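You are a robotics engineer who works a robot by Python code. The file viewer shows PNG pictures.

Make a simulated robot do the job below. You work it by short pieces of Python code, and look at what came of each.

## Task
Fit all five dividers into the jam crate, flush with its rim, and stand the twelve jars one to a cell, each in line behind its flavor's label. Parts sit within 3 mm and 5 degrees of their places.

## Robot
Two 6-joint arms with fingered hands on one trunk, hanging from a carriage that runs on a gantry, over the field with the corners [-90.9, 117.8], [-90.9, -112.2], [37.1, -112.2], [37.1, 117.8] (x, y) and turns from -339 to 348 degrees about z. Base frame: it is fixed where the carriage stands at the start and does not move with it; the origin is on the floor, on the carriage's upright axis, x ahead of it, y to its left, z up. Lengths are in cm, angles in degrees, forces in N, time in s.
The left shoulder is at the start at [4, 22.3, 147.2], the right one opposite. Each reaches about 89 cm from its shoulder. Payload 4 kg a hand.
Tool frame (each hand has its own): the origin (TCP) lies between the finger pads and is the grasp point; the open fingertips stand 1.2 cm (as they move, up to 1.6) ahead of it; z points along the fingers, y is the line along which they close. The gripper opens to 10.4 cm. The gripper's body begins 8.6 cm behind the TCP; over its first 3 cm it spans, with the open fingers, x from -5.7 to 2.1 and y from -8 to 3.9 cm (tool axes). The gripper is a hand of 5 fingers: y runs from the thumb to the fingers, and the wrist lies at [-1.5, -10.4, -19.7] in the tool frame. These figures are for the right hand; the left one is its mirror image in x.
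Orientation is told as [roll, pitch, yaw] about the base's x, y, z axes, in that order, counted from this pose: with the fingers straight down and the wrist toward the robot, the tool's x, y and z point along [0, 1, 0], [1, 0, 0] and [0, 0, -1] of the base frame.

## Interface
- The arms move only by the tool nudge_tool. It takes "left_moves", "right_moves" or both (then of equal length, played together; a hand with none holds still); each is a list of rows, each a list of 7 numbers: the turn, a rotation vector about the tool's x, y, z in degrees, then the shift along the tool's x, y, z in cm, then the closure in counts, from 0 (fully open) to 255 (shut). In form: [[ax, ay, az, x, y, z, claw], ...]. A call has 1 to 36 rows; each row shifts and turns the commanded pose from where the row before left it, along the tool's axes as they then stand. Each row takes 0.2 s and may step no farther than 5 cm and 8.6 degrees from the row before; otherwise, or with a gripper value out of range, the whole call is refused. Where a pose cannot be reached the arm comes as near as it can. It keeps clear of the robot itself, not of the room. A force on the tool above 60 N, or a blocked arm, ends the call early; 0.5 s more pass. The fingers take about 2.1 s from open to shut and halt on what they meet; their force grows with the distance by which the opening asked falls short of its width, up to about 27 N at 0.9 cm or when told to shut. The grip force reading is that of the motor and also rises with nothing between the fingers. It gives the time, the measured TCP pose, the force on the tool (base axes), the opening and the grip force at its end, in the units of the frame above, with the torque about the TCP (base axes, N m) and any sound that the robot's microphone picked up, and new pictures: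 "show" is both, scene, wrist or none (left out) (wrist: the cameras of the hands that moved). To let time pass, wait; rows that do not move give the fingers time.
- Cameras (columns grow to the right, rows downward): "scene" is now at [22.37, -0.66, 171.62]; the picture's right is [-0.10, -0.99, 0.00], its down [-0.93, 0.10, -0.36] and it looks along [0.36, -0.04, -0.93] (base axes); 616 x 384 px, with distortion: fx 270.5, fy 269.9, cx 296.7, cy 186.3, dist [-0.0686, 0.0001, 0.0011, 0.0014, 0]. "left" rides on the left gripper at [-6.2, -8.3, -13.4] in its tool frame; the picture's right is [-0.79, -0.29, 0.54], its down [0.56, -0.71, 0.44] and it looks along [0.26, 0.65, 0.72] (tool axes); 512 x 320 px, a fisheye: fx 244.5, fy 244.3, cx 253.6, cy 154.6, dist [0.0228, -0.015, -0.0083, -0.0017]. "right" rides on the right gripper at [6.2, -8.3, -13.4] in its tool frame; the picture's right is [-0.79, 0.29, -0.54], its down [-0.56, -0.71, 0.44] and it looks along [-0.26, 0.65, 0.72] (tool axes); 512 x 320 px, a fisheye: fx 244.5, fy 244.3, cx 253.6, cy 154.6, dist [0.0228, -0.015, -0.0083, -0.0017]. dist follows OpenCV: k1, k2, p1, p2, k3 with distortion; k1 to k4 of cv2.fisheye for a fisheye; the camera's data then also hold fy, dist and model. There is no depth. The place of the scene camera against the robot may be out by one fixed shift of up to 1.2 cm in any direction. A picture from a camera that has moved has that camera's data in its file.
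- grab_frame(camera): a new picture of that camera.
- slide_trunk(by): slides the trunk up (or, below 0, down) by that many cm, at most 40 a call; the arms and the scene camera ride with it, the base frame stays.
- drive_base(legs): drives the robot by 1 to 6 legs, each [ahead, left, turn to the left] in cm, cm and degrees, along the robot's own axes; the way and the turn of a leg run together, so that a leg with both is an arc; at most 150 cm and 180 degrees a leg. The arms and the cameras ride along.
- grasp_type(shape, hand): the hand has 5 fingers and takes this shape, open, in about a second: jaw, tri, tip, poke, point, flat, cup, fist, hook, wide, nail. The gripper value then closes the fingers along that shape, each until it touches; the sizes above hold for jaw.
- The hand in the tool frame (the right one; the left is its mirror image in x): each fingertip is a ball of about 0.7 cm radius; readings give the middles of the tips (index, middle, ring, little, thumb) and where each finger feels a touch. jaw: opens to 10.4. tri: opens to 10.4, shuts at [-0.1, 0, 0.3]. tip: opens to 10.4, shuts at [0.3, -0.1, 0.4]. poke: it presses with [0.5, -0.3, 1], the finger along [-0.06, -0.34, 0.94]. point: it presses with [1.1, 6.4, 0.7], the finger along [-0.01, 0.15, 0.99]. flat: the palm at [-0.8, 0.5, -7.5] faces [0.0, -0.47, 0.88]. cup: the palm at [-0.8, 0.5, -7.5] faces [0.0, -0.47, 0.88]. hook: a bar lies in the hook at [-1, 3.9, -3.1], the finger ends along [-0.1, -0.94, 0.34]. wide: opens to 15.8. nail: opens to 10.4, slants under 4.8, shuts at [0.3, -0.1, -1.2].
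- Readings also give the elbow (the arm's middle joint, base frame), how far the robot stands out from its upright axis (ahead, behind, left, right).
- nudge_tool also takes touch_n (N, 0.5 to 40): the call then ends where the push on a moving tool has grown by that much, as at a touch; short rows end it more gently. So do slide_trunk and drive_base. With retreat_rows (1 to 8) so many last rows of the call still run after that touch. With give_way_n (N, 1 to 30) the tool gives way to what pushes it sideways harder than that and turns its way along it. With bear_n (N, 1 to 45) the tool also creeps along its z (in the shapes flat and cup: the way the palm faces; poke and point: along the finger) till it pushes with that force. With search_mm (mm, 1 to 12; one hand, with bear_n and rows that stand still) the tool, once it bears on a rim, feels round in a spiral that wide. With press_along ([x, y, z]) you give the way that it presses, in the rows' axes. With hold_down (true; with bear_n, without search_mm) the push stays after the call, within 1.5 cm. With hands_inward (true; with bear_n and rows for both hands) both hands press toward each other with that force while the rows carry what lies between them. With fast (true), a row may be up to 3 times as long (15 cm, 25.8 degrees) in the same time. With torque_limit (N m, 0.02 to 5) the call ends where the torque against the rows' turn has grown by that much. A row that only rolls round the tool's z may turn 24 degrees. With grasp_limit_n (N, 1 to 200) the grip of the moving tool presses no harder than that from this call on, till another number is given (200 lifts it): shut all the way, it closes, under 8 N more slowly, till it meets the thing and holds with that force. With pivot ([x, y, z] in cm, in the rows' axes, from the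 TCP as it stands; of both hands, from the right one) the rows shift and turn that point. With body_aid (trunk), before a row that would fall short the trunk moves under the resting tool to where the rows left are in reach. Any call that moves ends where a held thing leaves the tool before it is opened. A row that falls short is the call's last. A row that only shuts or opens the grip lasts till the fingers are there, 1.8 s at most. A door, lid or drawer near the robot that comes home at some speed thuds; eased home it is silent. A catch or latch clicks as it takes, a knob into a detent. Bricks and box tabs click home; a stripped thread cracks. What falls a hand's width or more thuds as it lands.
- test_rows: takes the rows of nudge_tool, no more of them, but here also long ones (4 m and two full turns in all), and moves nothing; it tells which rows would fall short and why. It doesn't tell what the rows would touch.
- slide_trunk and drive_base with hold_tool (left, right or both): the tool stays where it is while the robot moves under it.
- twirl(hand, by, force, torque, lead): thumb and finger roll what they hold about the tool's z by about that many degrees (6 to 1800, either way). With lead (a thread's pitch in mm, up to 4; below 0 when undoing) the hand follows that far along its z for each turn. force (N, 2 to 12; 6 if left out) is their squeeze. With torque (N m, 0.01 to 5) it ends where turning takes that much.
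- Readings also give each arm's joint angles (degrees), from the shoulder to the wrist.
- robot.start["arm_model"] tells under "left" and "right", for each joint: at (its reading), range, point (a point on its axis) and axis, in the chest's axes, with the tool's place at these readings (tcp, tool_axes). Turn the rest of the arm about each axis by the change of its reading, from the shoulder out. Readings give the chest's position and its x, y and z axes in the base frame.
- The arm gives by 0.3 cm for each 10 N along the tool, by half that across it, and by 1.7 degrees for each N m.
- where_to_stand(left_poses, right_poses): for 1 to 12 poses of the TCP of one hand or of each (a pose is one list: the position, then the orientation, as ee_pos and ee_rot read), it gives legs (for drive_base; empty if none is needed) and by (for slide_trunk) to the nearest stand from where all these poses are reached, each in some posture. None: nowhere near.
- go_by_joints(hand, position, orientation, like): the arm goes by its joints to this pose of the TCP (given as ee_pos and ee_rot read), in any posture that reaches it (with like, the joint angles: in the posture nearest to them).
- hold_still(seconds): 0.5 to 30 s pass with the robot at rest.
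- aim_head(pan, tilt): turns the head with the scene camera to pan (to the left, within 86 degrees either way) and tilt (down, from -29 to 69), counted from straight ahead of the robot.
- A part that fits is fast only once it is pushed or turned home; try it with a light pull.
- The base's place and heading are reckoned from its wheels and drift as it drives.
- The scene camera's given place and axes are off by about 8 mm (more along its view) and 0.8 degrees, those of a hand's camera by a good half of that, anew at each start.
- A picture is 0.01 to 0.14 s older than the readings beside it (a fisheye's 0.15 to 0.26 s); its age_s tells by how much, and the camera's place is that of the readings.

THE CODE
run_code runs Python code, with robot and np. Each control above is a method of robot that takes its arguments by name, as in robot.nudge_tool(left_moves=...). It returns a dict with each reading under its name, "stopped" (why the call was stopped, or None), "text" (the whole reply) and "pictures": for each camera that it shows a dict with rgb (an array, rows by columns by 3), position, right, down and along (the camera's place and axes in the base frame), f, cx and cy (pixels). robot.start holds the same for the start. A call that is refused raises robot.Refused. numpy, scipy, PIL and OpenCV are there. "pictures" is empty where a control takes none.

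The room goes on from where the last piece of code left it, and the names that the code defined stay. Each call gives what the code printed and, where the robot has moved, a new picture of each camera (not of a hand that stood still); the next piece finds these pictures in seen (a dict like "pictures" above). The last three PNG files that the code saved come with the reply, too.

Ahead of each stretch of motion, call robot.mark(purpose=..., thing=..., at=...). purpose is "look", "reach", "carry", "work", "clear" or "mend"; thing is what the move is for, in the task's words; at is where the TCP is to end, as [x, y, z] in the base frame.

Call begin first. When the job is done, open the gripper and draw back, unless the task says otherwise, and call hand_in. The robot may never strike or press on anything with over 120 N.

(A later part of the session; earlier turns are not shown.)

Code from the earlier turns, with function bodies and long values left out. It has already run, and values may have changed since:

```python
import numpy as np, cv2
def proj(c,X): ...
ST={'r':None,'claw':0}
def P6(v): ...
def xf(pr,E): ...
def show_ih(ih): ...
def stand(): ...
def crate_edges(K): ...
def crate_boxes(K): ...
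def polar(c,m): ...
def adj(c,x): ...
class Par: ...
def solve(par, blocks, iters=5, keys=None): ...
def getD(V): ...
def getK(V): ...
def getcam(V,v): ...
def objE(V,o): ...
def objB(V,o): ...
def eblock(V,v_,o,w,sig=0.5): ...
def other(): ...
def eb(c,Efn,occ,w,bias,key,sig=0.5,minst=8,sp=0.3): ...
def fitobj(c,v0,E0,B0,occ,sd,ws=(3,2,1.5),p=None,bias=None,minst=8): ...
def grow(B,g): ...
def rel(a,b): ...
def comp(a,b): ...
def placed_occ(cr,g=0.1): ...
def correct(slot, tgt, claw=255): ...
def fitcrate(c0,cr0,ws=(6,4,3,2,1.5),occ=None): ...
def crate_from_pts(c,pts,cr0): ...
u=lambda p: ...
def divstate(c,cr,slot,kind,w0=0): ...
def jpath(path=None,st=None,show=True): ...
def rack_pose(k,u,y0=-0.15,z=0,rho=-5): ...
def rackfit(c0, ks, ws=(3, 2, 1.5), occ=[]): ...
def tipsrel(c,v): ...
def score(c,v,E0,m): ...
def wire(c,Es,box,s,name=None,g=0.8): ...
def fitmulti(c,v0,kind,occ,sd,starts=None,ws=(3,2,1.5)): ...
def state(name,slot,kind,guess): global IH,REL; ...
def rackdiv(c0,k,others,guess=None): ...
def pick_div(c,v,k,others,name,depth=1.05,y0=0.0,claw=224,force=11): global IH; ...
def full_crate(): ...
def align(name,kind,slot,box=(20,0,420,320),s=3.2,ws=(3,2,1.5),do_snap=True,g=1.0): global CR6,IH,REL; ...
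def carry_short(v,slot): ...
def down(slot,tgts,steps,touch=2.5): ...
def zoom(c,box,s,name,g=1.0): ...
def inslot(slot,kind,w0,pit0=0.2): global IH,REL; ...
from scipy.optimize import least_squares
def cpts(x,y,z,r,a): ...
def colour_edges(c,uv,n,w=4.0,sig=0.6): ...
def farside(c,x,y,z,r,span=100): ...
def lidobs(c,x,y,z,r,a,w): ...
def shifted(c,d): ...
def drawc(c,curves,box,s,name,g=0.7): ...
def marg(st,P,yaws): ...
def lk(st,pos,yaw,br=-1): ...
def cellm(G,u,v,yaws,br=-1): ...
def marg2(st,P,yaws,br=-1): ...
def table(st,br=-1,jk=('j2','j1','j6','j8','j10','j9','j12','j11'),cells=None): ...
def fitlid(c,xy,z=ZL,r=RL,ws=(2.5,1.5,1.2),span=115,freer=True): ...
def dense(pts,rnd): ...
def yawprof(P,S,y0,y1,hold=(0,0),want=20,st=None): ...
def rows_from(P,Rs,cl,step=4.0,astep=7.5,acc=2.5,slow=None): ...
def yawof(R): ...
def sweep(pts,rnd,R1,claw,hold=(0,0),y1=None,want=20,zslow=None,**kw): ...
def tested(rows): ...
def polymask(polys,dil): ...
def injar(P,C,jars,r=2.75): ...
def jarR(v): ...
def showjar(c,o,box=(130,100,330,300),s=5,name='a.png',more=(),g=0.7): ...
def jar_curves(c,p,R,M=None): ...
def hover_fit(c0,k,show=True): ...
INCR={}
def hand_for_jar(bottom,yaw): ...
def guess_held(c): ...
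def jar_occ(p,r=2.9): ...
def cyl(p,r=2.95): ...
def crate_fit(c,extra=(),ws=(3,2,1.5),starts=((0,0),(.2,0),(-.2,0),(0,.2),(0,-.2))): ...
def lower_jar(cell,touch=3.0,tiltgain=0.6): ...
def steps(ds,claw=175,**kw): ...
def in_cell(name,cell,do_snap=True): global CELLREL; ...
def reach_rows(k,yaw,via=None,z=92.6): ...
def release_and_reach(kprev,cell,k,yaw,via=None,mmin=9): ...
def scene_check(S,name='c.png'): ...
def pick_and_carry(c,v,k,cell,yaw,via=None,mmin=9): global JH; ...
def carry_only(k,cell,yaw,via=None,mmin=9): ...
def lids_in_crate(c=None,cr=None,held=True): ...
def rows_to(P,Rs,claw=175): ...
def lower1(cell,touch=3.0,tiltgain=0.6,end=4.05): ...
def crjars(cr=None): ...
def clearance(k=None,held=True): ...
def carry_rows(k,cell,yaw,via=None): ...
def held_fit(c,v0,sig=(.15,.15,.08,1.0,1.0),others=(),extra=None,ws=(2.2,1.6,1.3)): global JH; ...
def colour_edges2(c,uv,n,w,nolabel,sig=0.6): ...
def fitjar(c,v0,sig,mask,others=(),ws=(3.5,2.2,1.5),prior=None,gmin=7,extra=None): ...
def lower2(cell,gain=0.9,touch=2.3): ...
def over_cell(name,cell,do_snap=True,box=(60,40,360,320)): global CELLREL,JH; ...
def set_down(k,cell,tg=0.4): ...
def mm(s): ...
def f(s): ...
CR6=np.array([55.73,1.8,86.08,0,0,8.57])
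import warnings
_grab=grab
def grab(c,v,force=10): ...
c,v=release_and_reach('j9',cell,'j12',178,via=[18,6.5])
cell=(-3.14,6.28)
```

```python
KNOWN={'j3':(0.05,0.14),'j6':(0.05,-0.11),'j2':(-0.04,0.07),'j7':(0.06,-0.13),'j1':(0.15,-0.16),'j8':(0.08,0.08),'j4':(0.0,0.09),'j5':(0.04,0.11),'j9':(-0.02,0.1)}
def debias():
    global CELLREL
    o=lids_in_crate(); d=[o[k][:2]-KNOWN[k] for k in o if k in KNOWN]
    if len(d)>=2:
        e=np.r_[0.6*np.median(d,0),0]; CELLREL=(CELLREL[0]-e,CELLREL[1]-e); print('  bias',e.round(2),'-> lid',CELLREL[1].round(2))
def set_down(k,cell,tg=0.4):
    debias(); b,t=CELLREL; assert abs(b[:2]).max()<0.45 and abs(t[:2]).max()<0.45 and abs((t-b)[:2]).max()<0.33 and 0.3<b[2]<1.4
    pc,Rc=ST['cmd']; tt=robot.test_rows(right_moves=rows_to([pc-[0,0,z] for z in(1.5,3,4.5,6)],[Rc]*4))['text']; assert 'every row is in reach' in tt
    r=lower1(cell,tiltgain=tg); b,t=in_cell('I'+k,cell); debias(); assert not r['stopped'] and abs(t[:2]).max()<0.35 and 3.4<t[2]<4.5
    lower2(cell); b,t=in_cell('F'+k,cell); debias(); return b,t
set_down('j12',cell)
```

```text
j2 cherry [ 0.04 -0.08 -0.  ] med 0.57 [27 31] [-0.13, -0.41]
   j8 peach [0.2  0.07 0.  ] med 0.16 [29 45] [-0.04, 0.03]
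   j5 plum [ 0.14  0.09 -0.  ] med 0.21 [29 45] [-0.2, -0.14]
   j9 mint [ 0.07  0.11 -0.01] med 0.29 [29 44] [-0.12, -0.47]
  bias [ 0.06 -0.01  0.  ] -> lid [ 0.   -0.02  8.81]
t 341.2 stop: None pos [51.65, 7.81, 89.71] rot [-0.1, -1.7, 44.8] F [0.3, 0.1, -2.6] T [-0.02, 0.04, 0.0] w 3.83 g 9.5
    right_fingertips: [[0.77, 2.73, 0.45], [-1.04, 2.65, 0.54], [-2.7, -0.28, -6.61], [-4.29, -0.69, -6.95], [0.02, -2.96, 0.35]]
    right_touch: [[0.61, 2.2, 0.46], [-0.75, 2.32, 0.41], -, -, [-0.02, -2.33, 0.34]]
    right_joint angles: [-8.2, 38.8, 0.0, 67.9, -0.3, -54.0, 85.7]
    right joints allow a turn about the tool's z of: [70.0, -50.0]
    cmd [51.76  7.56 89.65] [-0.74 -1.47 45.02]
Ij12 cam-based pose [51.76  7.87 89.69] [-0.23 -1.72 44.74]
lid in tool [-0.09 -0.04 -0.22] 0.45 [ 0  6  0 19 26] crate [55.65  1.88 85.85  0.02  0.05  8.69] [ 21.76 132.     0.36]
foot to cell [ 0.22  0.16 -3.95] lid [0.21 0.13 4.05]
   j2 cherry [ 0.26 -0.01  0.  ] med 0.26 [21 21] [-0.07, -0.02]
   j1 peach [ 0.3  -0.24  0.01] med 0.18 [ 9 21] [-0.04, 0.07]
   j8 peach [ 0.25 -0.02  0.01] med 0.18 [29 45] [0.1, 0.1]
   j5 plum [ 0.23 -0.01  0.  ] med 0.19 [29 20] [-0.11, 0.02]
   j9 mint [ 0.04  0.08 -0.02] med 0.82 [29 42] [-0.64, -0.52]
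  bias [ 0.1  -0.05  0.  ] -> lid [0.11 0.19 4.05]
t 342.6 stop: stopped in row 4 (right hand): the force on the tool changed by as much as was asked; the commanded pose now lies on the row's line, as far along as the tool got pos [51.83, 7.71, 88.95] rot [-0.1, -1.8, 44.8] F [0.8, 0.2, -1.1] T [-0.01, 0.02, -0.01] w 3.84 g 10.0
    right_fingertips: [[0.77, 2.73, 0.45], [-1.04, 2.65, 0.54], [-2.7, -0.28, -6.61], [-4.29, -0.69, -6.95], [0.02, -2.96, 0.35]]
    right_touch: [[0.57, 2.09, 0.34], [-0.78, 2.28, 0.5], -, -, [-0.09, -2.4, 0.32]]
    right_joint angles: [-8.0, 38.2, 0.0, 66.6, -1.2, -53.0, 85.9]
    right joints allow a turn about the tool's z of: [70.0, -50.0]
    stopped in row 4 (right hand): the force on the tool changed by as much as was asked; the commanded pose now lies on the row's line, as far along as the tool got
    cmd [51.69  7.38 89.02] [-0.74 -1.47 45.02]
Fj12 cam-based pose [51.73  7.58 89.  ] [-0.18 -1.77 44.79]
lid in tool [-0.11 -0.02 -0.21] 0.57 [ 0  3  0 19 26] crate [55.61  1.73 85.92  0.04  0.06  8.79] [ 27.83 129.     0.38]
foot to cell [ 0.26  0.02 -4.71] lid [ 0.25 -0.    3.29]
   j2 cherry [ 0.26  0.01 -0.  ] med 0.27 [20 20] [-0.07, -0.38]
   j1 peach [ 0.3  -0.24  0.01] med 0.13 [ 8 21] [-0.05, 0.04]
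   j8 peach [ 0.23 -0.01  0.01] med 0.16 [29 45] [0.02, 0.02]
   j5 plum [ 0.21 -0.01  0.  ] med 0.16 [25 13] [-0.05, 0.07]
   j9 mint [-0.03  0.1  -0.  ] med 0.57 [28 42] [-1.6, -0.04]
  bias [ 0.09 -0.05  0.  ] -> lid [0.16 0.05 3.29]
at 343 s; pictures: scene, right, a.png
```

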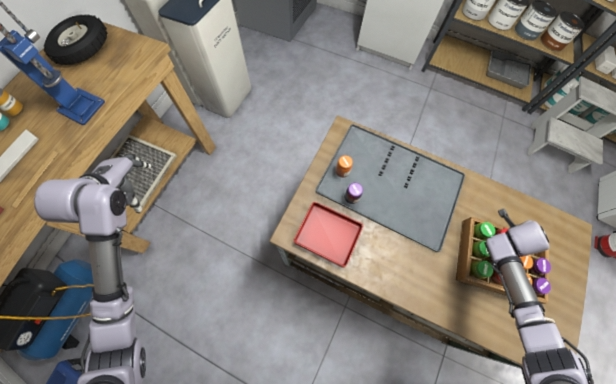

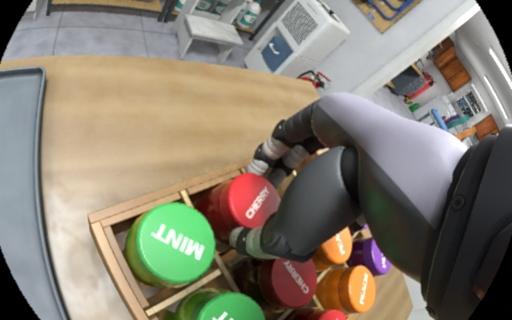

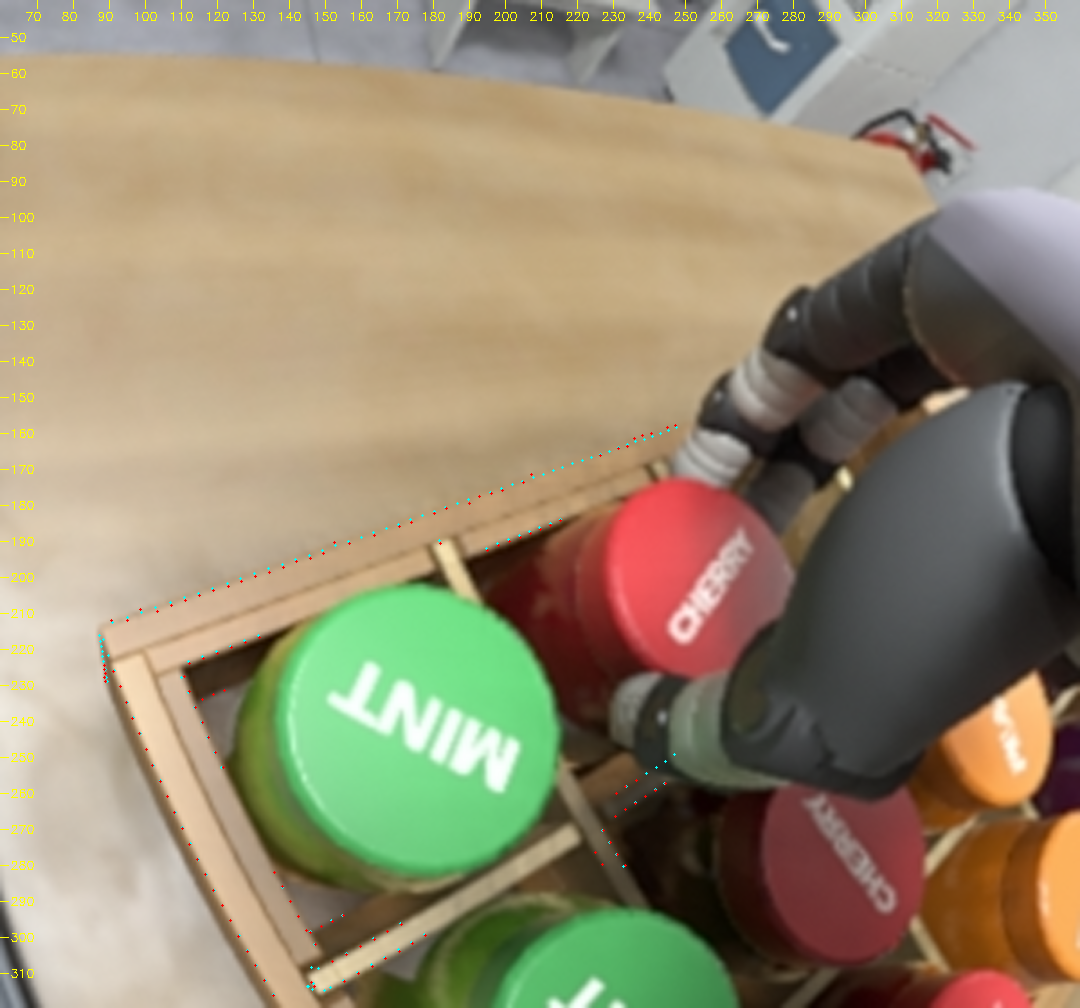

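```python
OPEN=107
c,v=release_and_reach('j12',cell,'j11',146,via=[22,10])
scene_check(SHj11)
```

```text
20 rows; margins [36, 33, 34, 37, 40, 43, 45, 45, 44, 44, 43, 39, 34, 31, 27, 24, 20, 17, 16, 16] max dq [4. 3. 6. 3. 3. 9.]
every row is in reach
right fingertips at the last pose, as now bent (base frame): [[-7.5, 9.9, 90.5], [-6.5, 11.4, 90.4], [-2.8, 11.0, 97.4], [-1.7, 12.1, 97.8], [-2.4, 7.5, 90.4]]
t 344.2 stop: None pos [51.84, 7.71, 88.95] rot [-0.1, -1.8, 44.8] F [0.6, 0.2, 0.0] T [-0.03, -0.02, -0.02] w 5.24 g 0.1
    right_mean force: [-0.32, 0.24, -0.18]
    right_fingertips: [[0.75, 3.39, 0.41], [-1.02, 3.26, 0.4], [-2.57, -0.74, -5.55], [-4.27, -0.97, -6.25], [-0.05, -3.42, 0.31]]
    right_joint angles: [-8.0, 38.1, 0.0, 66.6, -1.2, -53.0, 85.9]
    right joints allow a turn about the tool's z of: [70.0, -50.0]
    cmd [51.69  7.38 89.02] [-0.74 -1.47 45.02]
t 348.6 stop: None pos [-4.77, 9.09, 90.77] rot [-0.3, -1.6, 145.6] F [0.5, 0.5, 0.9] T [0.03, -0.02, -0.01] w 6.06 g 0.0
    right_fingertips: [[0.92, 3.63, 0.43], [-1.0, 3.74, 0.48], [-2.56, -0.63, -5.51], [-4.24, -0.88, -6.2], [0.02, -3.79, 0.29]]
    right_joint angles: [32.6, -1.4, 0.0, 48.5, 17.3, -46.2, -30.8]
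    right joints allow a turn about the tool's z of: [80.0, -20.0]
    cmd [-4.81  8.66 90.6 ] [  0.  -1. 146.]
Hj11 cam-based pose [-4.77  9.02 90.69] [ -0.25  -1.51 145.57]
j11 [-4.7   8.54 88.55 -0.    0.02] med 0.19 [16 28 22  8 37] [-0.11, 0.09, -0.46, -0.31, -0.13] lid in tool [ 0.36 -0.39  2.13]
crate [55.73  1.53 86.08 -0.    0.    8.37] [ 48.18 244.     0.4 ]
j3 mint [0.12 0.3 ] [2.35 0.19]
j6 mint [0.15 0.05] [2.37 0.23]
j2 cherry [-0.05  0.24] [2.34 0.22]
j7 cherry [0.18 0.07] [2.41 0.22]
j1 peach [ 0.18 -0.09] [2.35 0.24]
j8 peach [0.13 0.17] [2.37 0.16]
j4 plum [-0.07  0.18] [2.33 0.2 ]
j5 plum [0.01 0.15] [2.33 0.22]
j9 mint [-0.03  0.18] [2.34 0.12]
j12 cherry [0.11 0.18] [2.36 0.19]
at 349 s; pictures: scene, right, a.png, c.png
```

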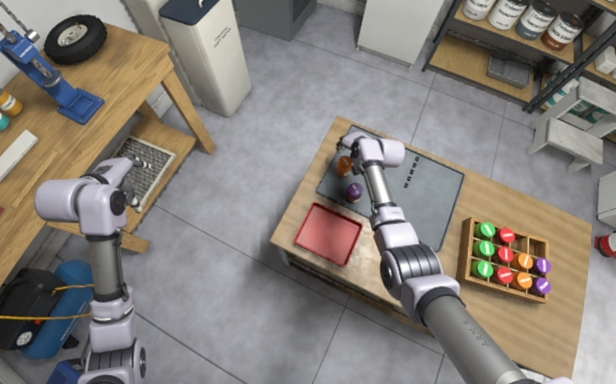

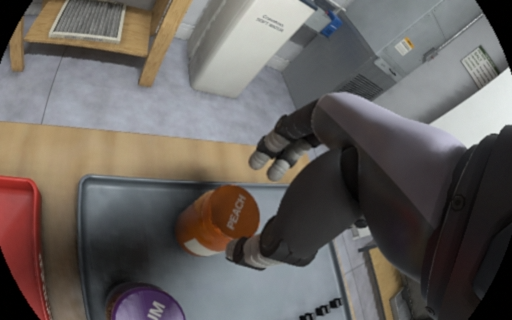

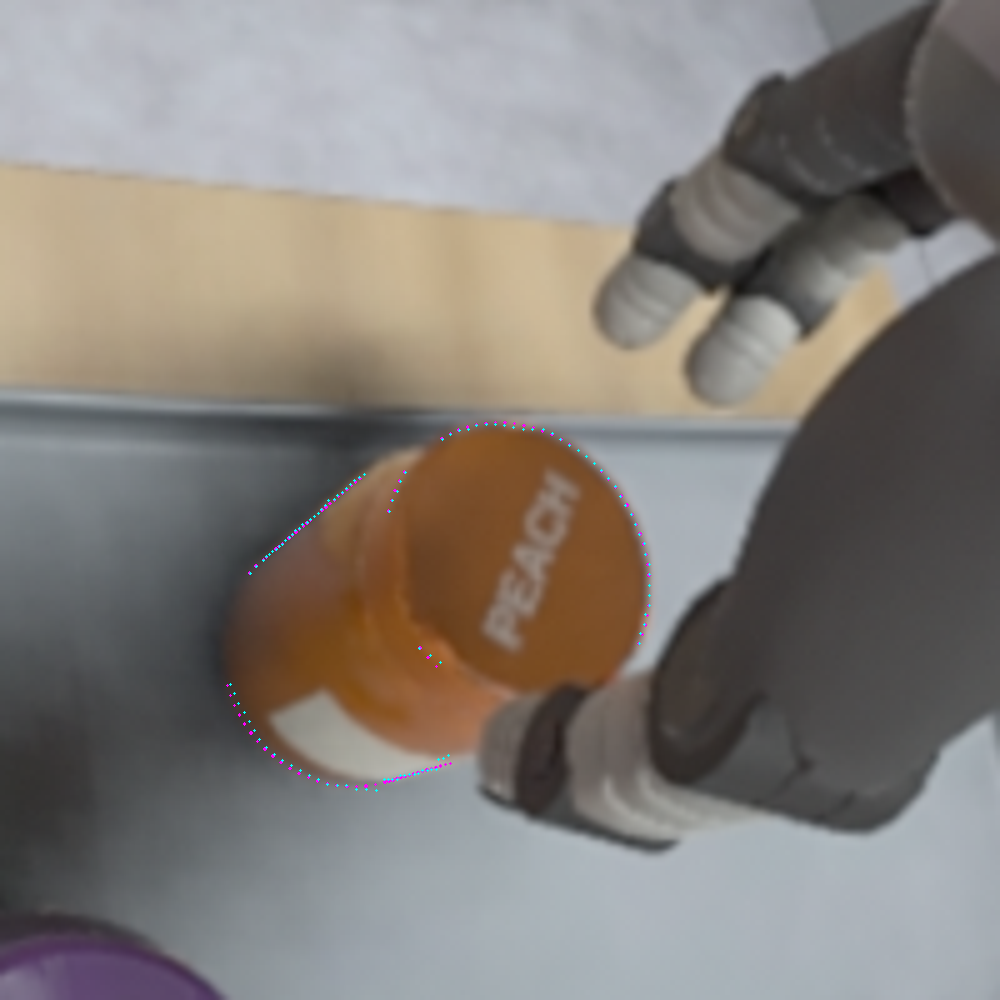

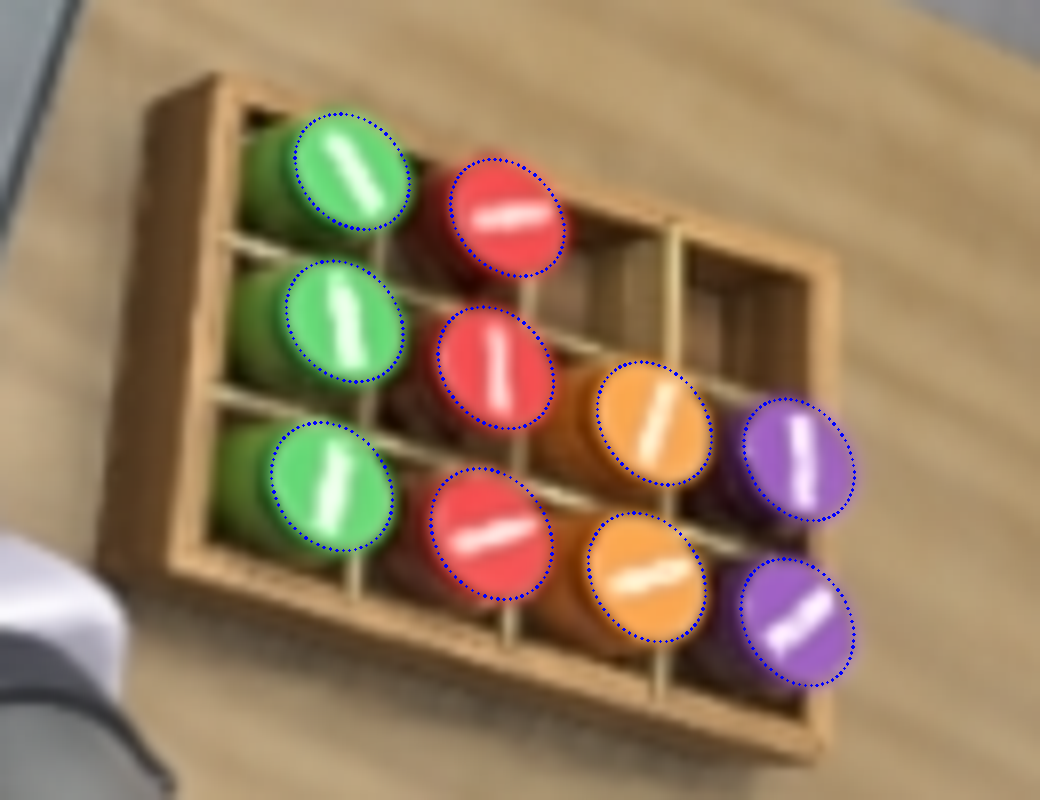

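```python
KNOWN['j12']=(0.09,0.05)
def joint(cell):
    """crate pose from rim fit + the lids of placed jars; updates CELLREL"""
    global CELLREL
    c=ST['c']; cr0=ST['crv']; o=lids_in_crate(); ks=[k for k in o if k in KNOWN]; p,R=P6(cr0)
    Lm=np.array([[*INCR[k],3.14] for k in ks]); uvL=proj(c,xf((p,R),Lm+np.array([o[k] for k in ks]))); Lk=Lm+np.array([[*KNOWN[k],0] for k in ks])
    E=np.array([[cell[0]-3.14,9.3,0],[cell[0]-3.14,3.14,0],[cell[0]-9.42,9.3,0]]); uvE=proj(c,xf((p,R),E))
    pr=np.r_[CR6[:2],86.04,0.1,-0.15,CR6[5]]
    f=lambda x: np.r_[((proj(c,xf(P6(x),Lk))-uvL)/0.7).ravel(),((proj(c,xf(P6(x),E))-uvE)/0.6).ravel(),(x-pr)/[.3,.3,.12,.25,.25,.2]]
    s=least_squares(f,cr0,loss='soft_l1'); cr=s.x; p2,R2=P6(cr); b,t=CELLREL; cc=np.array([cell[0],cell[1],0])
    CELLREL=tuple((xf((p,R),(x+cc)[None])[0]-p2)@R2-cc for x in(b,t)); print('  joint crate',cr.round(2),'res',s.fun[:2*len(ks)+6].round(1)); print('  foot',CELLREL[0].round(2),'lid',CELLREL[1].round(2))
def set_down(k,cell,tg=0.4):
    b,t=CELLREL; assert abs(b[:2]).max()<0.45 and abs(t[:2]).max()<0.45 and abs((t-b)[:2]).max()<0.33 and 0.3<b[2]<1.4
    pc,Rc=ST['cmd']; tt=robot.test_rows(right_moves=rows_to([pc-[0,0,z] for z in(1.5,3,4.5,6)],[Rc]*4))['text']; assert 'every row is in reach' in tt
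    r=lower1(cell,tiltgain=tg); in_cell('I'+k,cell); joint(cell); b,t=CELLREL; assert not r['stopped'] and abs(t[:2]).max()<0.35 and 3.4<t[2]<4.5
    lower2(cell); in_cell('F'+k,cell); joint(cell)
cell=(3.14,6.28)
pick_and_carry(c,v,'j11',cell,41,via=[25,11]); joint(cell)
```

```text
4 [ 0.08 -0.56 -2.42]
t 349.7 stop: None pos [-4.66, 8.53, 88.49] rot [-0.3, -1.6, 145.6] F [-0.1, -0.5, 0.4] T [0.0, 0.01, 0.03] w 6.06 g 0.0
    right_fingertips: [[0.92, 3.63, 0.43], [-1.0, 3.74, 0.48], [-2.56, -0.63, -5.51], [-4.24, -0.88, -6.2], [0.02, -3.79, 0.29]]
    right_joint angles: [33.7, -1.4, 0.0, 42.5, 18.9, -41.4, -33.0]
    right joints allow a turn about the tool's z of: [70.0, -20.0]
    cmd [-4.73  8.1  88.18] [  0.  -1. 146.]
t 351.2 stop: None pos [-4.65, 8.51, 88.45] rot [-0.3, -1.6, 145.6] F [0.4, 0.9, 0.6] T [0.04, -0.01, 0.03] w 4.13 g 10.4
    right_mean force: [-0.25, 0.13, 0.09]
    right_fingertips: [[0.82, 2.72, 0.42], [-0.98, 2.62, 0.33], [-2.62, -0.68, -6.23], [-4.2, -0.92, -6.74], [-0.01, -2.93, 0.3]]
    right_touch: [[0.67, 2.3, 0.41], [-0.89, 2.22, 0.37], -, -, [0.02, -2.35, 0.25]]
    right_joint angles: [33.7, -1.4, 0.0, 42.4, 18.9, -41.4, -33.0]
    right joints allow a turn about the tool's z of: [70.0, -20.0]
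    cmd [-4.73  8.1  88.18] [  0.  -1. 146.]
Gj11 cam-based pose [-4.57  8.48 88.53] [ -0.32  -1.47 145.63]
held [-4.59  8.44 88.68 -0.04 -0.08] sd [0.04 0.06 0.07 0.23 0.22] med 0.35 [ 8 28 25 11 27] [0.86, 0.15, 0.37, -0.39, 0.05] | in tool [ 0.04  0.   -0.15] axis [-0.3  1.6] bottom [ 0.08 -0.22  7.85]
25 rows; margins [15, 15, 15, 15, 17, 22, 27, 32, 36, 42, 47, 51, 48, 44, 39, 34, 30, 27, 23, 20, 17, 17, 20, 23, 24] max dq [4. 5. 7. 3. 6. 9.]
least clearance to other jars 0.83
every row is in reach
right fingertips at the last pose, as now bent (base frame): [[59.5, 10.9, 94.2], [60.7, 9.5, 94.2], [59.0, 6.0, 100.7], [59.9, 4.6, 101.2], [55.8, 6.6, 94.1]]
t 356.7 stop: None pos [57.97, 8.54, 94.54] rot [0.2, -1.8, 40.8] F [0.3, -0.2, -2.9] T [0.0, -0.02, -0.02] w 3.96 g 9.8
    right_fingertips: [[0.82, 2.72, 0.42], [-0.98, 2.62, 0.33], [-2.69, -0.39, -6.63], [-4.34, -0.69, -7.14], [-0.01, -2.93, 0.3]]
    right_touch: [[0.73, 2.22, 0.34], [-0.85, 2.26, 0.4], -, -, [0.08, -2.39, 0.33]]
    right_joint angles: [-15.3, 50.2, 0.0, 71.9, 11.6, -55.0, 89.8]
    right joints allow a turn about the tool's z of: [70.0, -50.0]
    cmd [57.93  8.38 94.63] [-0.31 -1.56 41.01]
Oj11 cam-based pose [57.99  8.47 94.53] [ 0.24 -1.73 40.81]
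held [57.92  8.46 94.67  0.85  1.11] sd [0.04 0.03 0.05 0.32 0.28] med 0.28 [11 28 32 19 26] [0.05, -0.2, 0.05, -0.06, 0.07] | in tool [ 0.03 -0.05 -0.14] axis [-1.1  2. ] bottom [ 0.19 -0.33  7.85]
crate [55.74  1.75 86.   -0.09 -0.24  8.7 ] [ 61.77 208.     0.56]
foot to cell [0.03 0.12 0.66] lid [0.07 0.01 8.66] axis used [-0.4  1.4]
   j1 peach [ 0.24 -0.2  -0.  ] med 0.48 [26 30] [-0.76, -0.28]
   j5 plum [ 0.06  0.14 -0.01] med 0.25 [29 45] [-0.27, -0.22]
   j9 mint [-0.21  0.04 -0.  ] med 0.04 [29 29] [-0.04, -0.01]
   j12 cherry [0.11 0.14 0.01] med 0.64 [23 44] [0.91, 0.2]
  joint crate [55.7   1.76 86.09  0.07 -0.15  8.73] res [-0.8  0.4  0.5  0.5  1.7 -2.2  0.4  1.7 -0.2 -0.4  0.   0.  -0.7 -0.2]
  foot [0.07 0.11 0.56] lid [0.1  0.02 8.56]
at 357 s; pictures: scene, right, a.png, b.png
```

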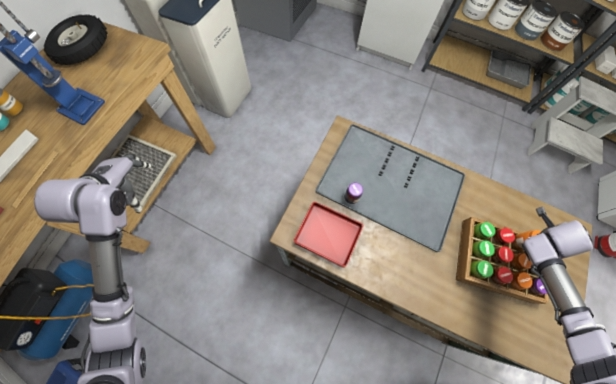

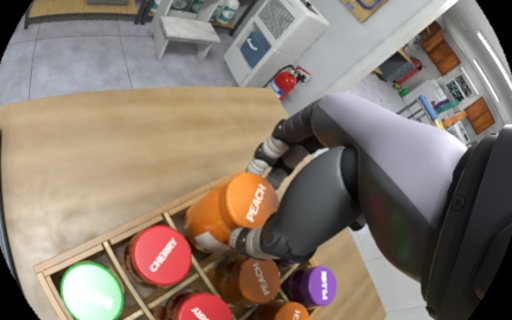

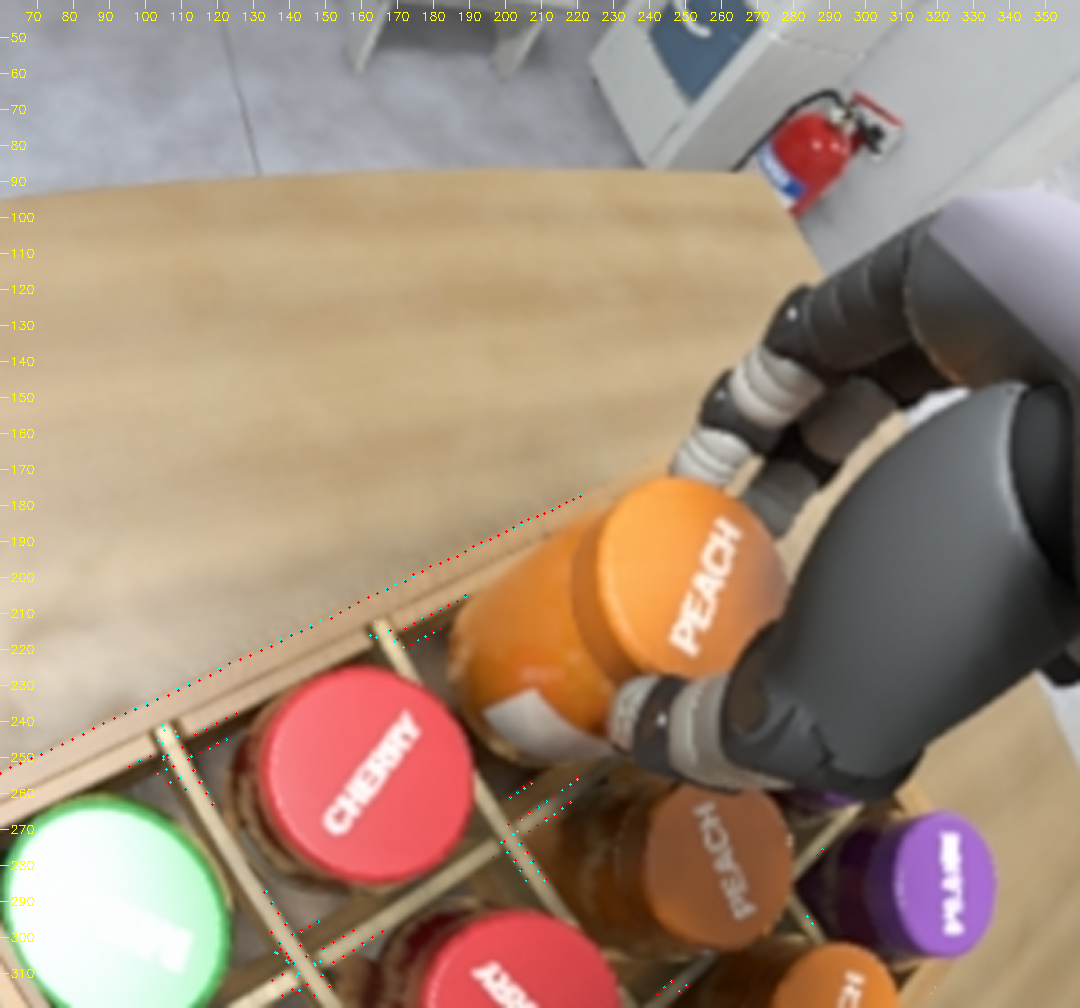

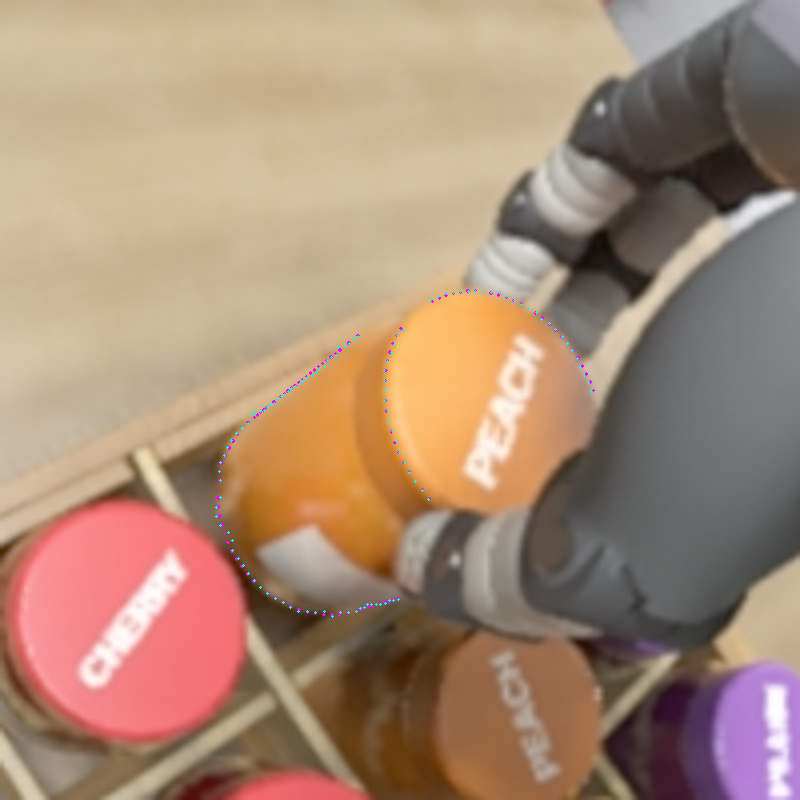

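```python
set_down('j11',cell)
```

```text
t 359.3 stop: None pos [58.02, 8.5, 89.72] rot [0.2, -1.8, 40.8] F [0.3, -0.4, -2.3] T [-0.02, -0.02, 0.0] w 3.93 g 10.3
    right_fingertips: [[0.82, 2.72, 0.42], [-1.02, 2.6, 0.37], [-2.69, -0.39, -6.63], [-4.34, -0.69, -7.14], [0.0, -3.02, 0.26]]
    right_touch: [[0.7, 2.16, 0.36], [-0.89, 2.28, 0.42], -, -, [0.11, -2.44, 0.32]]
    right_joint angles: [-7.7, 43.1, 0.0, 59.5, 5.2, -48.3, 85.9]
    right joints allow a turn about the tool's z of: [50.0, -40.0]
    cmd [57.85  8.31 90.02] [-0.56 -1.49 41.01]
Ij11 cam-based pose [58.1   8.23 89.75] [ 0.24 -1.68 40.78]
lid in tool [-0.03 -0.04 -0.12] 0.21 [ 0  7  0 19 26] crate [55.68  1.58 85.85 -0.06 -0.25  8.54] [ 66.3  167.     0.59]
foot to cell [ 0.17  0.01 -3.99] lid [ 0.23 -0.1   4.01]
   j1 peach [ 0.22 -0.13  0.  ] med 0.34 [ 4 27] [-0.1, 0.01]
   j5 plum [ 0.06  0.15 -0.01] med 0.25 [29 45] [-0.19, -0.25]
   j9 mint [ 0.01 -0.   -0.  ] med 0.01 [29 24] [-0.01, -0.13]
   j12 cherry [ 0.2   0.09 -0.01] med 0.38 [24 37] [-0.16, -0.17]
  joint crate [55.72  1.58 85.88  0.12 -0.    8.74] res [ 0.2  0.7  0.1 -0.3 -1.1 -1.2 -0.4  2.   0.4 -0.3  0.7 -0.3  0.3  0.2]
  foot [ 0.18 -0.02 -4.01] lid [ 0.2  -0.1   3.99]
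t 361.0 stop: stopped in row 6 (right hand): the force on the tool changed by as much as was asked; the commanded pose now lies on the row's line, as far along as the tool got pos [57.72, 8.62, 89.15] rot [0.2, -1.8, 40.8] F [-0.8, 0.3, -1.6] T [-0.01, 0.0, 0.01] w 3.91 g 10.1
    right_fingertips: [[0.82, 2.72, 0.42], [-1.02, 2.6, 0.37], [-2.69, -0.39, -6.63], [-4.34, -0.69, -7.14], [0.0, -3.02, 0.26]]
    right_touch: [[0.65, 2.2, 0.38], [-0.84, 2.21, 0.43], -, -, [0.07, -2.37, 0.25]]
    right_joint angles: [-5.9, 41.9, 0.0, 57.0, 4.0, -47.2, 85.2]
    right joints allow a turn about the tool's z of: [50.0, -40.0]
    stopped in row 6 (right hand): the force on the tool changed by as much as was asked; the commanded pose now lies on the row's line, as far along as the tool got
    cmd [57.66  8.35 89.15] [-0.56 -1.49 41.01]
Fj11 cam-based pose [58.    8.58 89.16] [ 0.19 -1.72 40.8 ]
lid in tool [ 0.01 -0.08 -0.14] 0.16 [ 0  4  0 19 26] crate [55.83  1.78 86.09 -0.04 -0.26  8.64] [ 59.96 154.     0.58]
foot to cell [-0.09  0.17 -4.81] lid [-0.05  0.08  3.19]
   j1 peach [ 0.19 -0.16  0.  ] med 0.23 [ 5 29] [-0.52, -0.02]
   j5 plum [ 0.08  0.1  -0.01] med 0.19 [29 45] [-0.11, -0.18]
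   j12 cherry [ 0.19  0.12 -0.  ] med 0.42 [26 39] [-0.26, 0.0]
  joint crate [55.84  1.79 86.1  -0.01 -0.1   8.63] res [-0.2  0.2 -0.3  0.  -0.5  2.2  0.3 -0.4  0.2 -0.3  0.2 -0.5]
  foot [-0.09  0.16 -4.82] lid [-0.07  0.07  3.18]
at 361 s; pictures: scene, right, a.png
```

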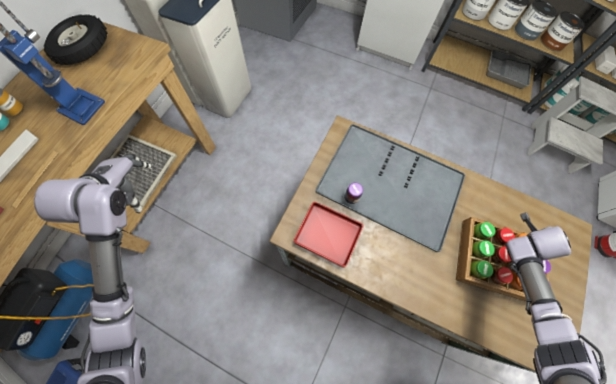

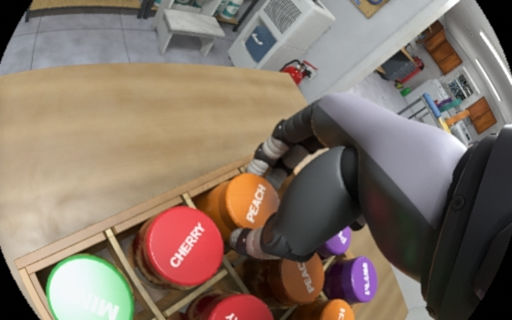

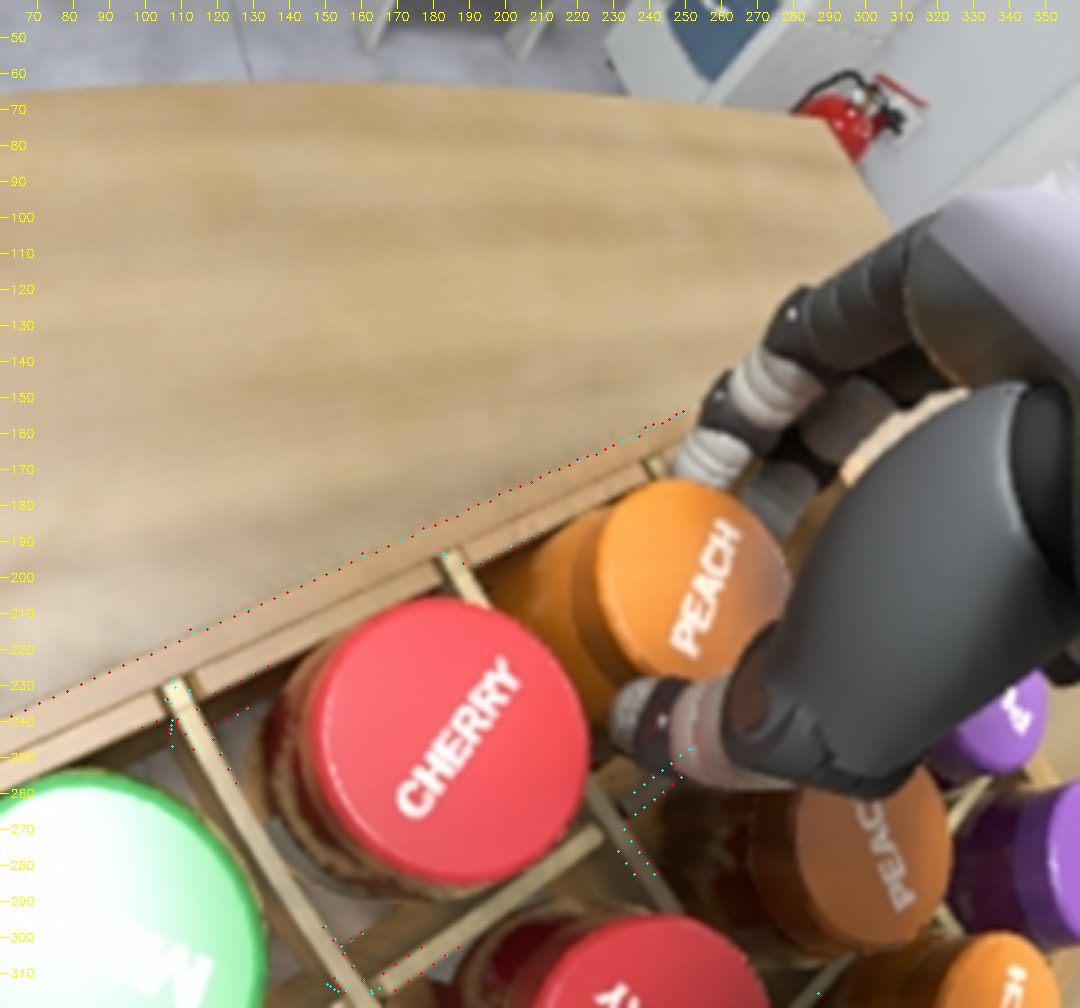

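```python
KNOWN['j11']=(-0.07,0.1); KNOWN['j12']=(0.14,0.09); KNOWN['j1']=(0.17,-0.15)
c,v=release_and_reach('j11',cell,'j10',140,via=[26,7])
scene_check(SHj10)
```

```text
19 rows; margins [32, 29, 29, 30, 33, 35, 39, 40, 41, 42, 43, 44, 38, 32, 27, 22, 18, 16, 16] max dq [4. 4. 6. 3. 2. 9.]
every row is in reach
right fingertips at the last pose, as now bent (base frame): [[-0.4, 2.1, 90.4], [0.8, 3.4, 90.4], [4.3, 2.6, 97.3], [5.6, 3.7, 97.8], [4.5, -0.9, 90.3]]
t 362.7 stop: None pos [57.68, 8.64, 89.17] rot [0.2, -1.8, 40.8] F [0.0, -0.7, 0.5] T [0.01, 0.01, 0.01] w 5.16 g 0.1
    right_mean force: [0.24, -0.35, -0.2]
    right_fingertips: [[0.76, 3.32, 0.36], [-1.01, 3.28, 0.4], [-2.58, -0.66, -5.62], [-4.2, -0.92, -6.14], [-0.06, -3.37, 0.3]]
    right_joint angles: [-5.8, 41.7, 0.0, 57.0, 3.8, -47.3, 85.3]
    right joints allow a turn about the tool's z of: [50.0, -40.0]
    cmd [57.66  8.35 89.15] [-0.56 -1.49 41.01]
t 366.9 stop: None pos [2.06, 0.89, 90.9] rot [-0.3, -1.4, 140.0] F [-0.5, -0.2, 0.2] T [0.01, 0.03, 0.0] w 6.1 g 0.0
    right_fingertips: [[0.91, 3.76, 0.4], [-1.01, 3.73, 0.47], [-2.6, -0.72, -5.5], [-4.2, -0.92, -6.14], [-0.03, -3.76, 0.3]]
    right_joint angles: [9.9, -1.4, 0.0, 81.8, 11.3, -55.2, -21.1]
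    right joints allow a turn about the tool's z of: [40.0, -90.0]
    cmd [ 2.13  0.64 90.6 ] [  0.  -1. 140.]
Hj10 cam-based pose [ 2.26  0.83 90.87] [ -0.19  -1.38 139.96]
j10 [ 2.25  0.39 88.55 -0.    0.01] med 0.3 [17 24 15  6 37] [0.07, 0.36, -0.59, -0.57, -0.09] lid in tool [ 0.34 -0.33  2.31]
crate [55.72  1.55 86.08 -0.    0.    8.42] [ 38.22 215.     0.41]
j3 mint [0.12 0.3 ] [2.35 0.17]
j6 mint [0.15 0.06] [2.38 0.22]
j2 cherry [-0.04  0.25] [2.35 0.25]
j7 cherry [0.17 0.06] [2.41 0.22]
j1 peach [ 0.19 -0.1 ] [2.35 0.18]
j8 peach [0.13 0.17] [2.37 0.15]
j4 plum [-0.06  0.13] [2.32 0.16]
j5 plum [-0.01  0.12] [2.33 0.22]
j9 mint [-0.03  0.2 ] [2.34 0.12]
j12 cherry [0.12 0.2 ] [2.37 0.24]
j11 peach [-0.04  0.16] [2.36 0.15]
at 367 s; pictures: scene, right, a.png, c.png
```

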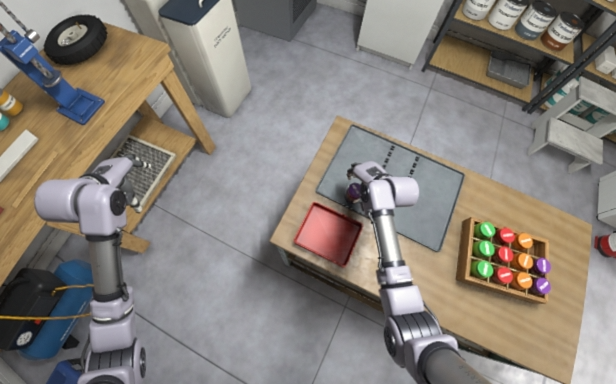

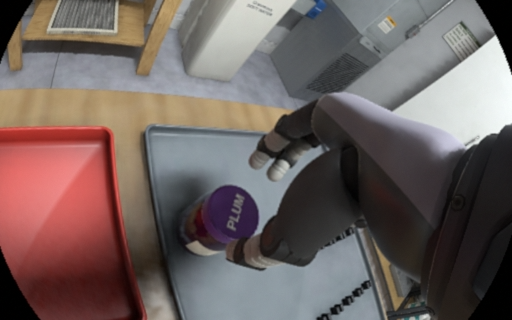

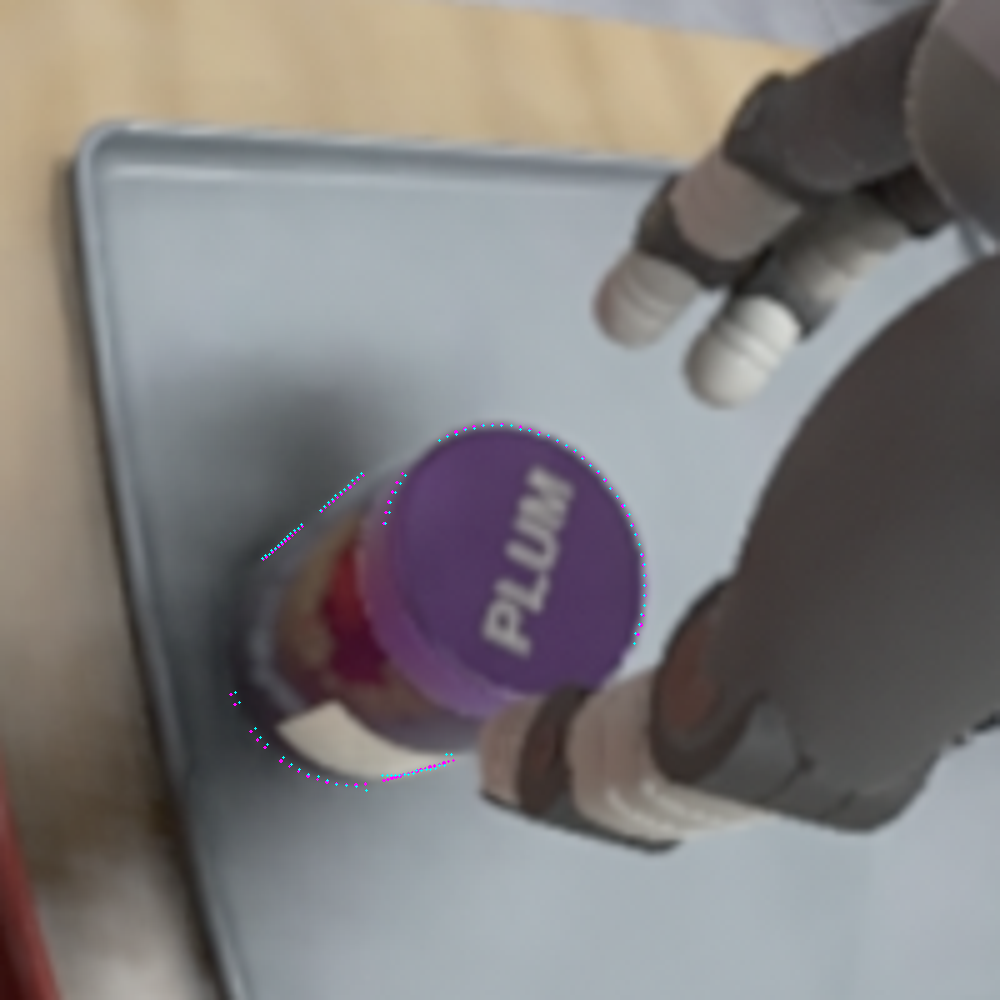

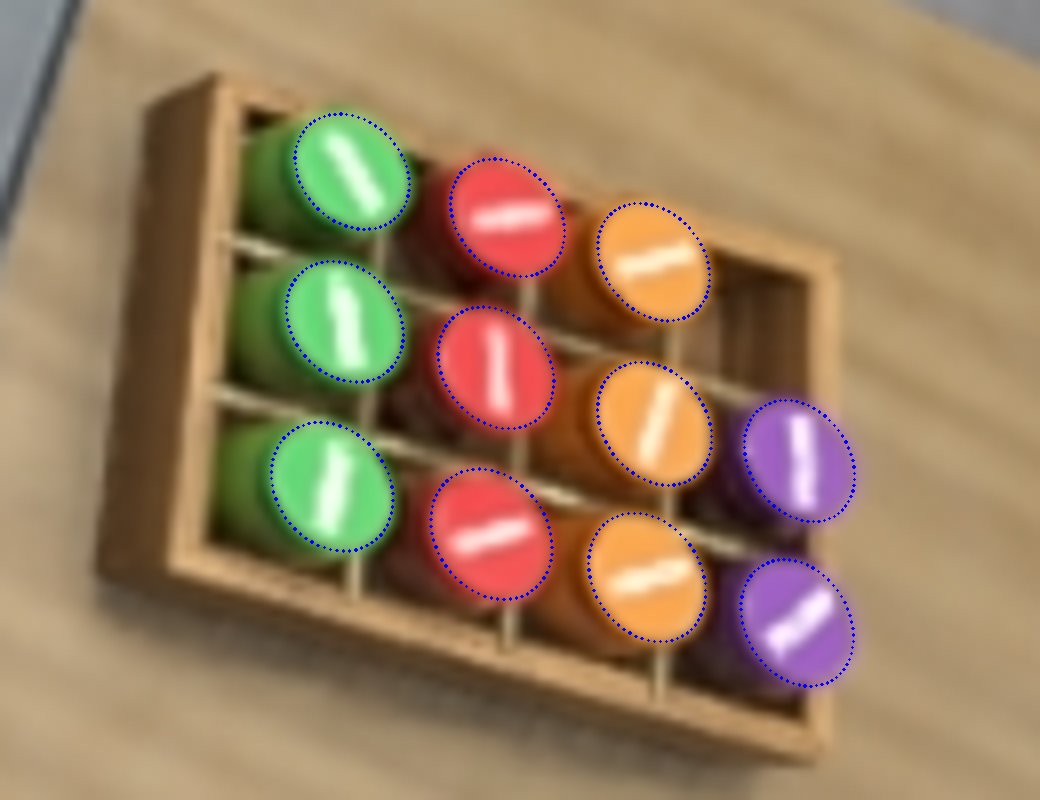

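```python
cell=(9.42,6.28)
yw=np.arange(20,70,5); table(stand(),-1,jk=[],cells=[cell])
pick_and_carry(c,v,'j10',cell,43,via=[33,10]); joint(cell)
```

```text
[ 12.  -56.6 122.6 147.3] -1
          20   25   30   35   40   45   50   55   60   65
+9,+6      1    7   11   14   16   16   15   14   13   12
4 [-0.01 -0.51 -2.6 ]
t 368.2 stop: None pos [2.25, 0.5, 88.14] rot [-0.3, -1.4, 140.0] F [0.3, 0.3, -0.1] T [0.03, 0.02, 0.02] w 6.1 g 0.1
    right_fingertips: [[0.91, 3.76, 0.4], [-1.01, 3.73, 0.47], [-2.6, -0.72, -5.5], [-4.2, -0.92, -6.14], [-0.03, -3.76, 0.3]]
    right_joint angles: [9.8, -1.4, 0.0, 76.9, 12.0, -50.2, -22.3]
    right joints allow a turn about the tool's z of: [50.0, -80.0]
    cmd [ 2.13  0.14 88.  ] [  0.  -1. 140.]
t 369.7 stop: None pos [2.28, 0.5, 88.17] rot [-0.3, -1.4, 139.9] F [-0.9, -0.1, 0.0] T [0.02, -0.01, 0.0] w 3.97 g 9.9
    right_mean force: [-0.27, -0.22, 0.13]
    right_fingertips: [[0.81, 2.65, 0.38], [-1.01, 2.72, 0.41], [-2.61, -0.67, -6.21], [-4.15, -0.88, -6.71], [0.05, -2.85, 0.35]]
    right_touch: [[0.68, 2.32, 0.36], [-0.88, 2.25, 0.36], -, -, [-0.11, -2.47, 0.26]]
    right_joint angles: [9.7, -1.4, 0.0, 77.0, 12.0, -50.3, -22.3]
    right joints allow a turn about the tool's z of: [50.0, -80.0]
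    cmd [ 2.13  0.14 88.  ] [  0.  -1. 140.]
Gj10 cam-based pose [ 2.56  0.5  88.13] [ -0.29  -1.47 139.92]
held [ 2.56  0.38 88.57 -0.03 -0.01] sd [0.03 0.06 0.07 0.24 0.22] med 0.27 [ 6 28 20  9 24] [0.43, 0.28, -0.12, -0.27, -0.11] | in tool [ 0.09 -0.06 -0.45] axis [-0.3  1.5] bottom [ 0.13 -0.27  7.55]
25 rows; margins [15, 15, 15, 15, 18, 25, 33, 40, 42, 43, 44, 43, 39, 35, 31, 28, 24, 21, 18, 14, 13, 14, 17, 21, 22] max dq [4. 5. 5. 4. 5. 9.]
least clearance to other jars 0.83
every row is in reach
right fingertips at the last pose, as now bent (base frame): [[65.8, 11.9, 93.9], [67.0, 10.6, 93.9], [65.5, 6.9, 100.4], [66.4, 5.6, 100.9], [62.2, 7.5, 93.9]]
t 375.3 stop: None pos [64.27, 9.65, 94.25] rot [0.3, -1.9, 42.9] F [0.3, -0.7, -2.3] T [-0.01, 0.01, 0.0] w 4.1 g 10.3
    right_fingertips: [[0.81, 2.65, 0.38], [-1.01, 2.72, 0.41], [-2.65, -0.52, -6.52], [-4.27, -0.73, -6.96], [0.05, -2.85, 0.35]]
    right_touch: [[0.67, 2.33, 0.36], [-0.8, 2.25, 0.29], -, -, [-0.06, -2.39, 0.27]]
    right_joint angles: [-12.5, 52.5, 0.0, 58.8, 17.7, -43.4, 80.7]
    right joints allow a turn about the tool's z of: [50.0, -30.0]
    cmd [64.22  9.32 94.33] [-0.3  -1.49 43.01]
Oj10 cam-based pose [64.47  9.62 94.23] [ 0.32 -1.88 42.92]
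held [64.46  9.59 94.63 -0.36  0.81] sd [0.04 0.03 0.06 0.31 0.3 ] med 0.26 [ 9 28 31 19 26] [-0.1, -0.14, 0.03, -0.08, -0.27] | in tool [-0.01 -0.02 -0.4 ] axis [0.  2.7] bottom [-0.01 -0.4   7.59]
crate [55.81  1.71 86.03 -0.02 -0.05  8.59] [ 51.97 202.     0.37]
foot to cell [0.32 0.25 0.59] lid [0.32 0.22 8.59] axis used [0.2 1.7]
   j4 plum [-0.    0.04 -0.01] med 0.66 [28 32] [-0.54, -0.66]
   j12 cherry [-0.05  0.04  0.  ] med 0.03 [29 27] [-0.03, 0.43]
   j11 peach [-0.05  0.16 -0.01] med 0.41 [29 45] [-0.26, -0.17]
  joint crate [55.76  1.7  86.1   0.12 -0.2   8.57] res [ 0.1 -0.2  1.7 -1.9 -0.1  1.6 -0.2 -0.2 -0.   0.3 -0.7  0. ]
  foot [0.37 0.25 0.48] lid [0.38 0.24 8.48]
at 375 s; pictures: scene, right, a.png, b.png
```

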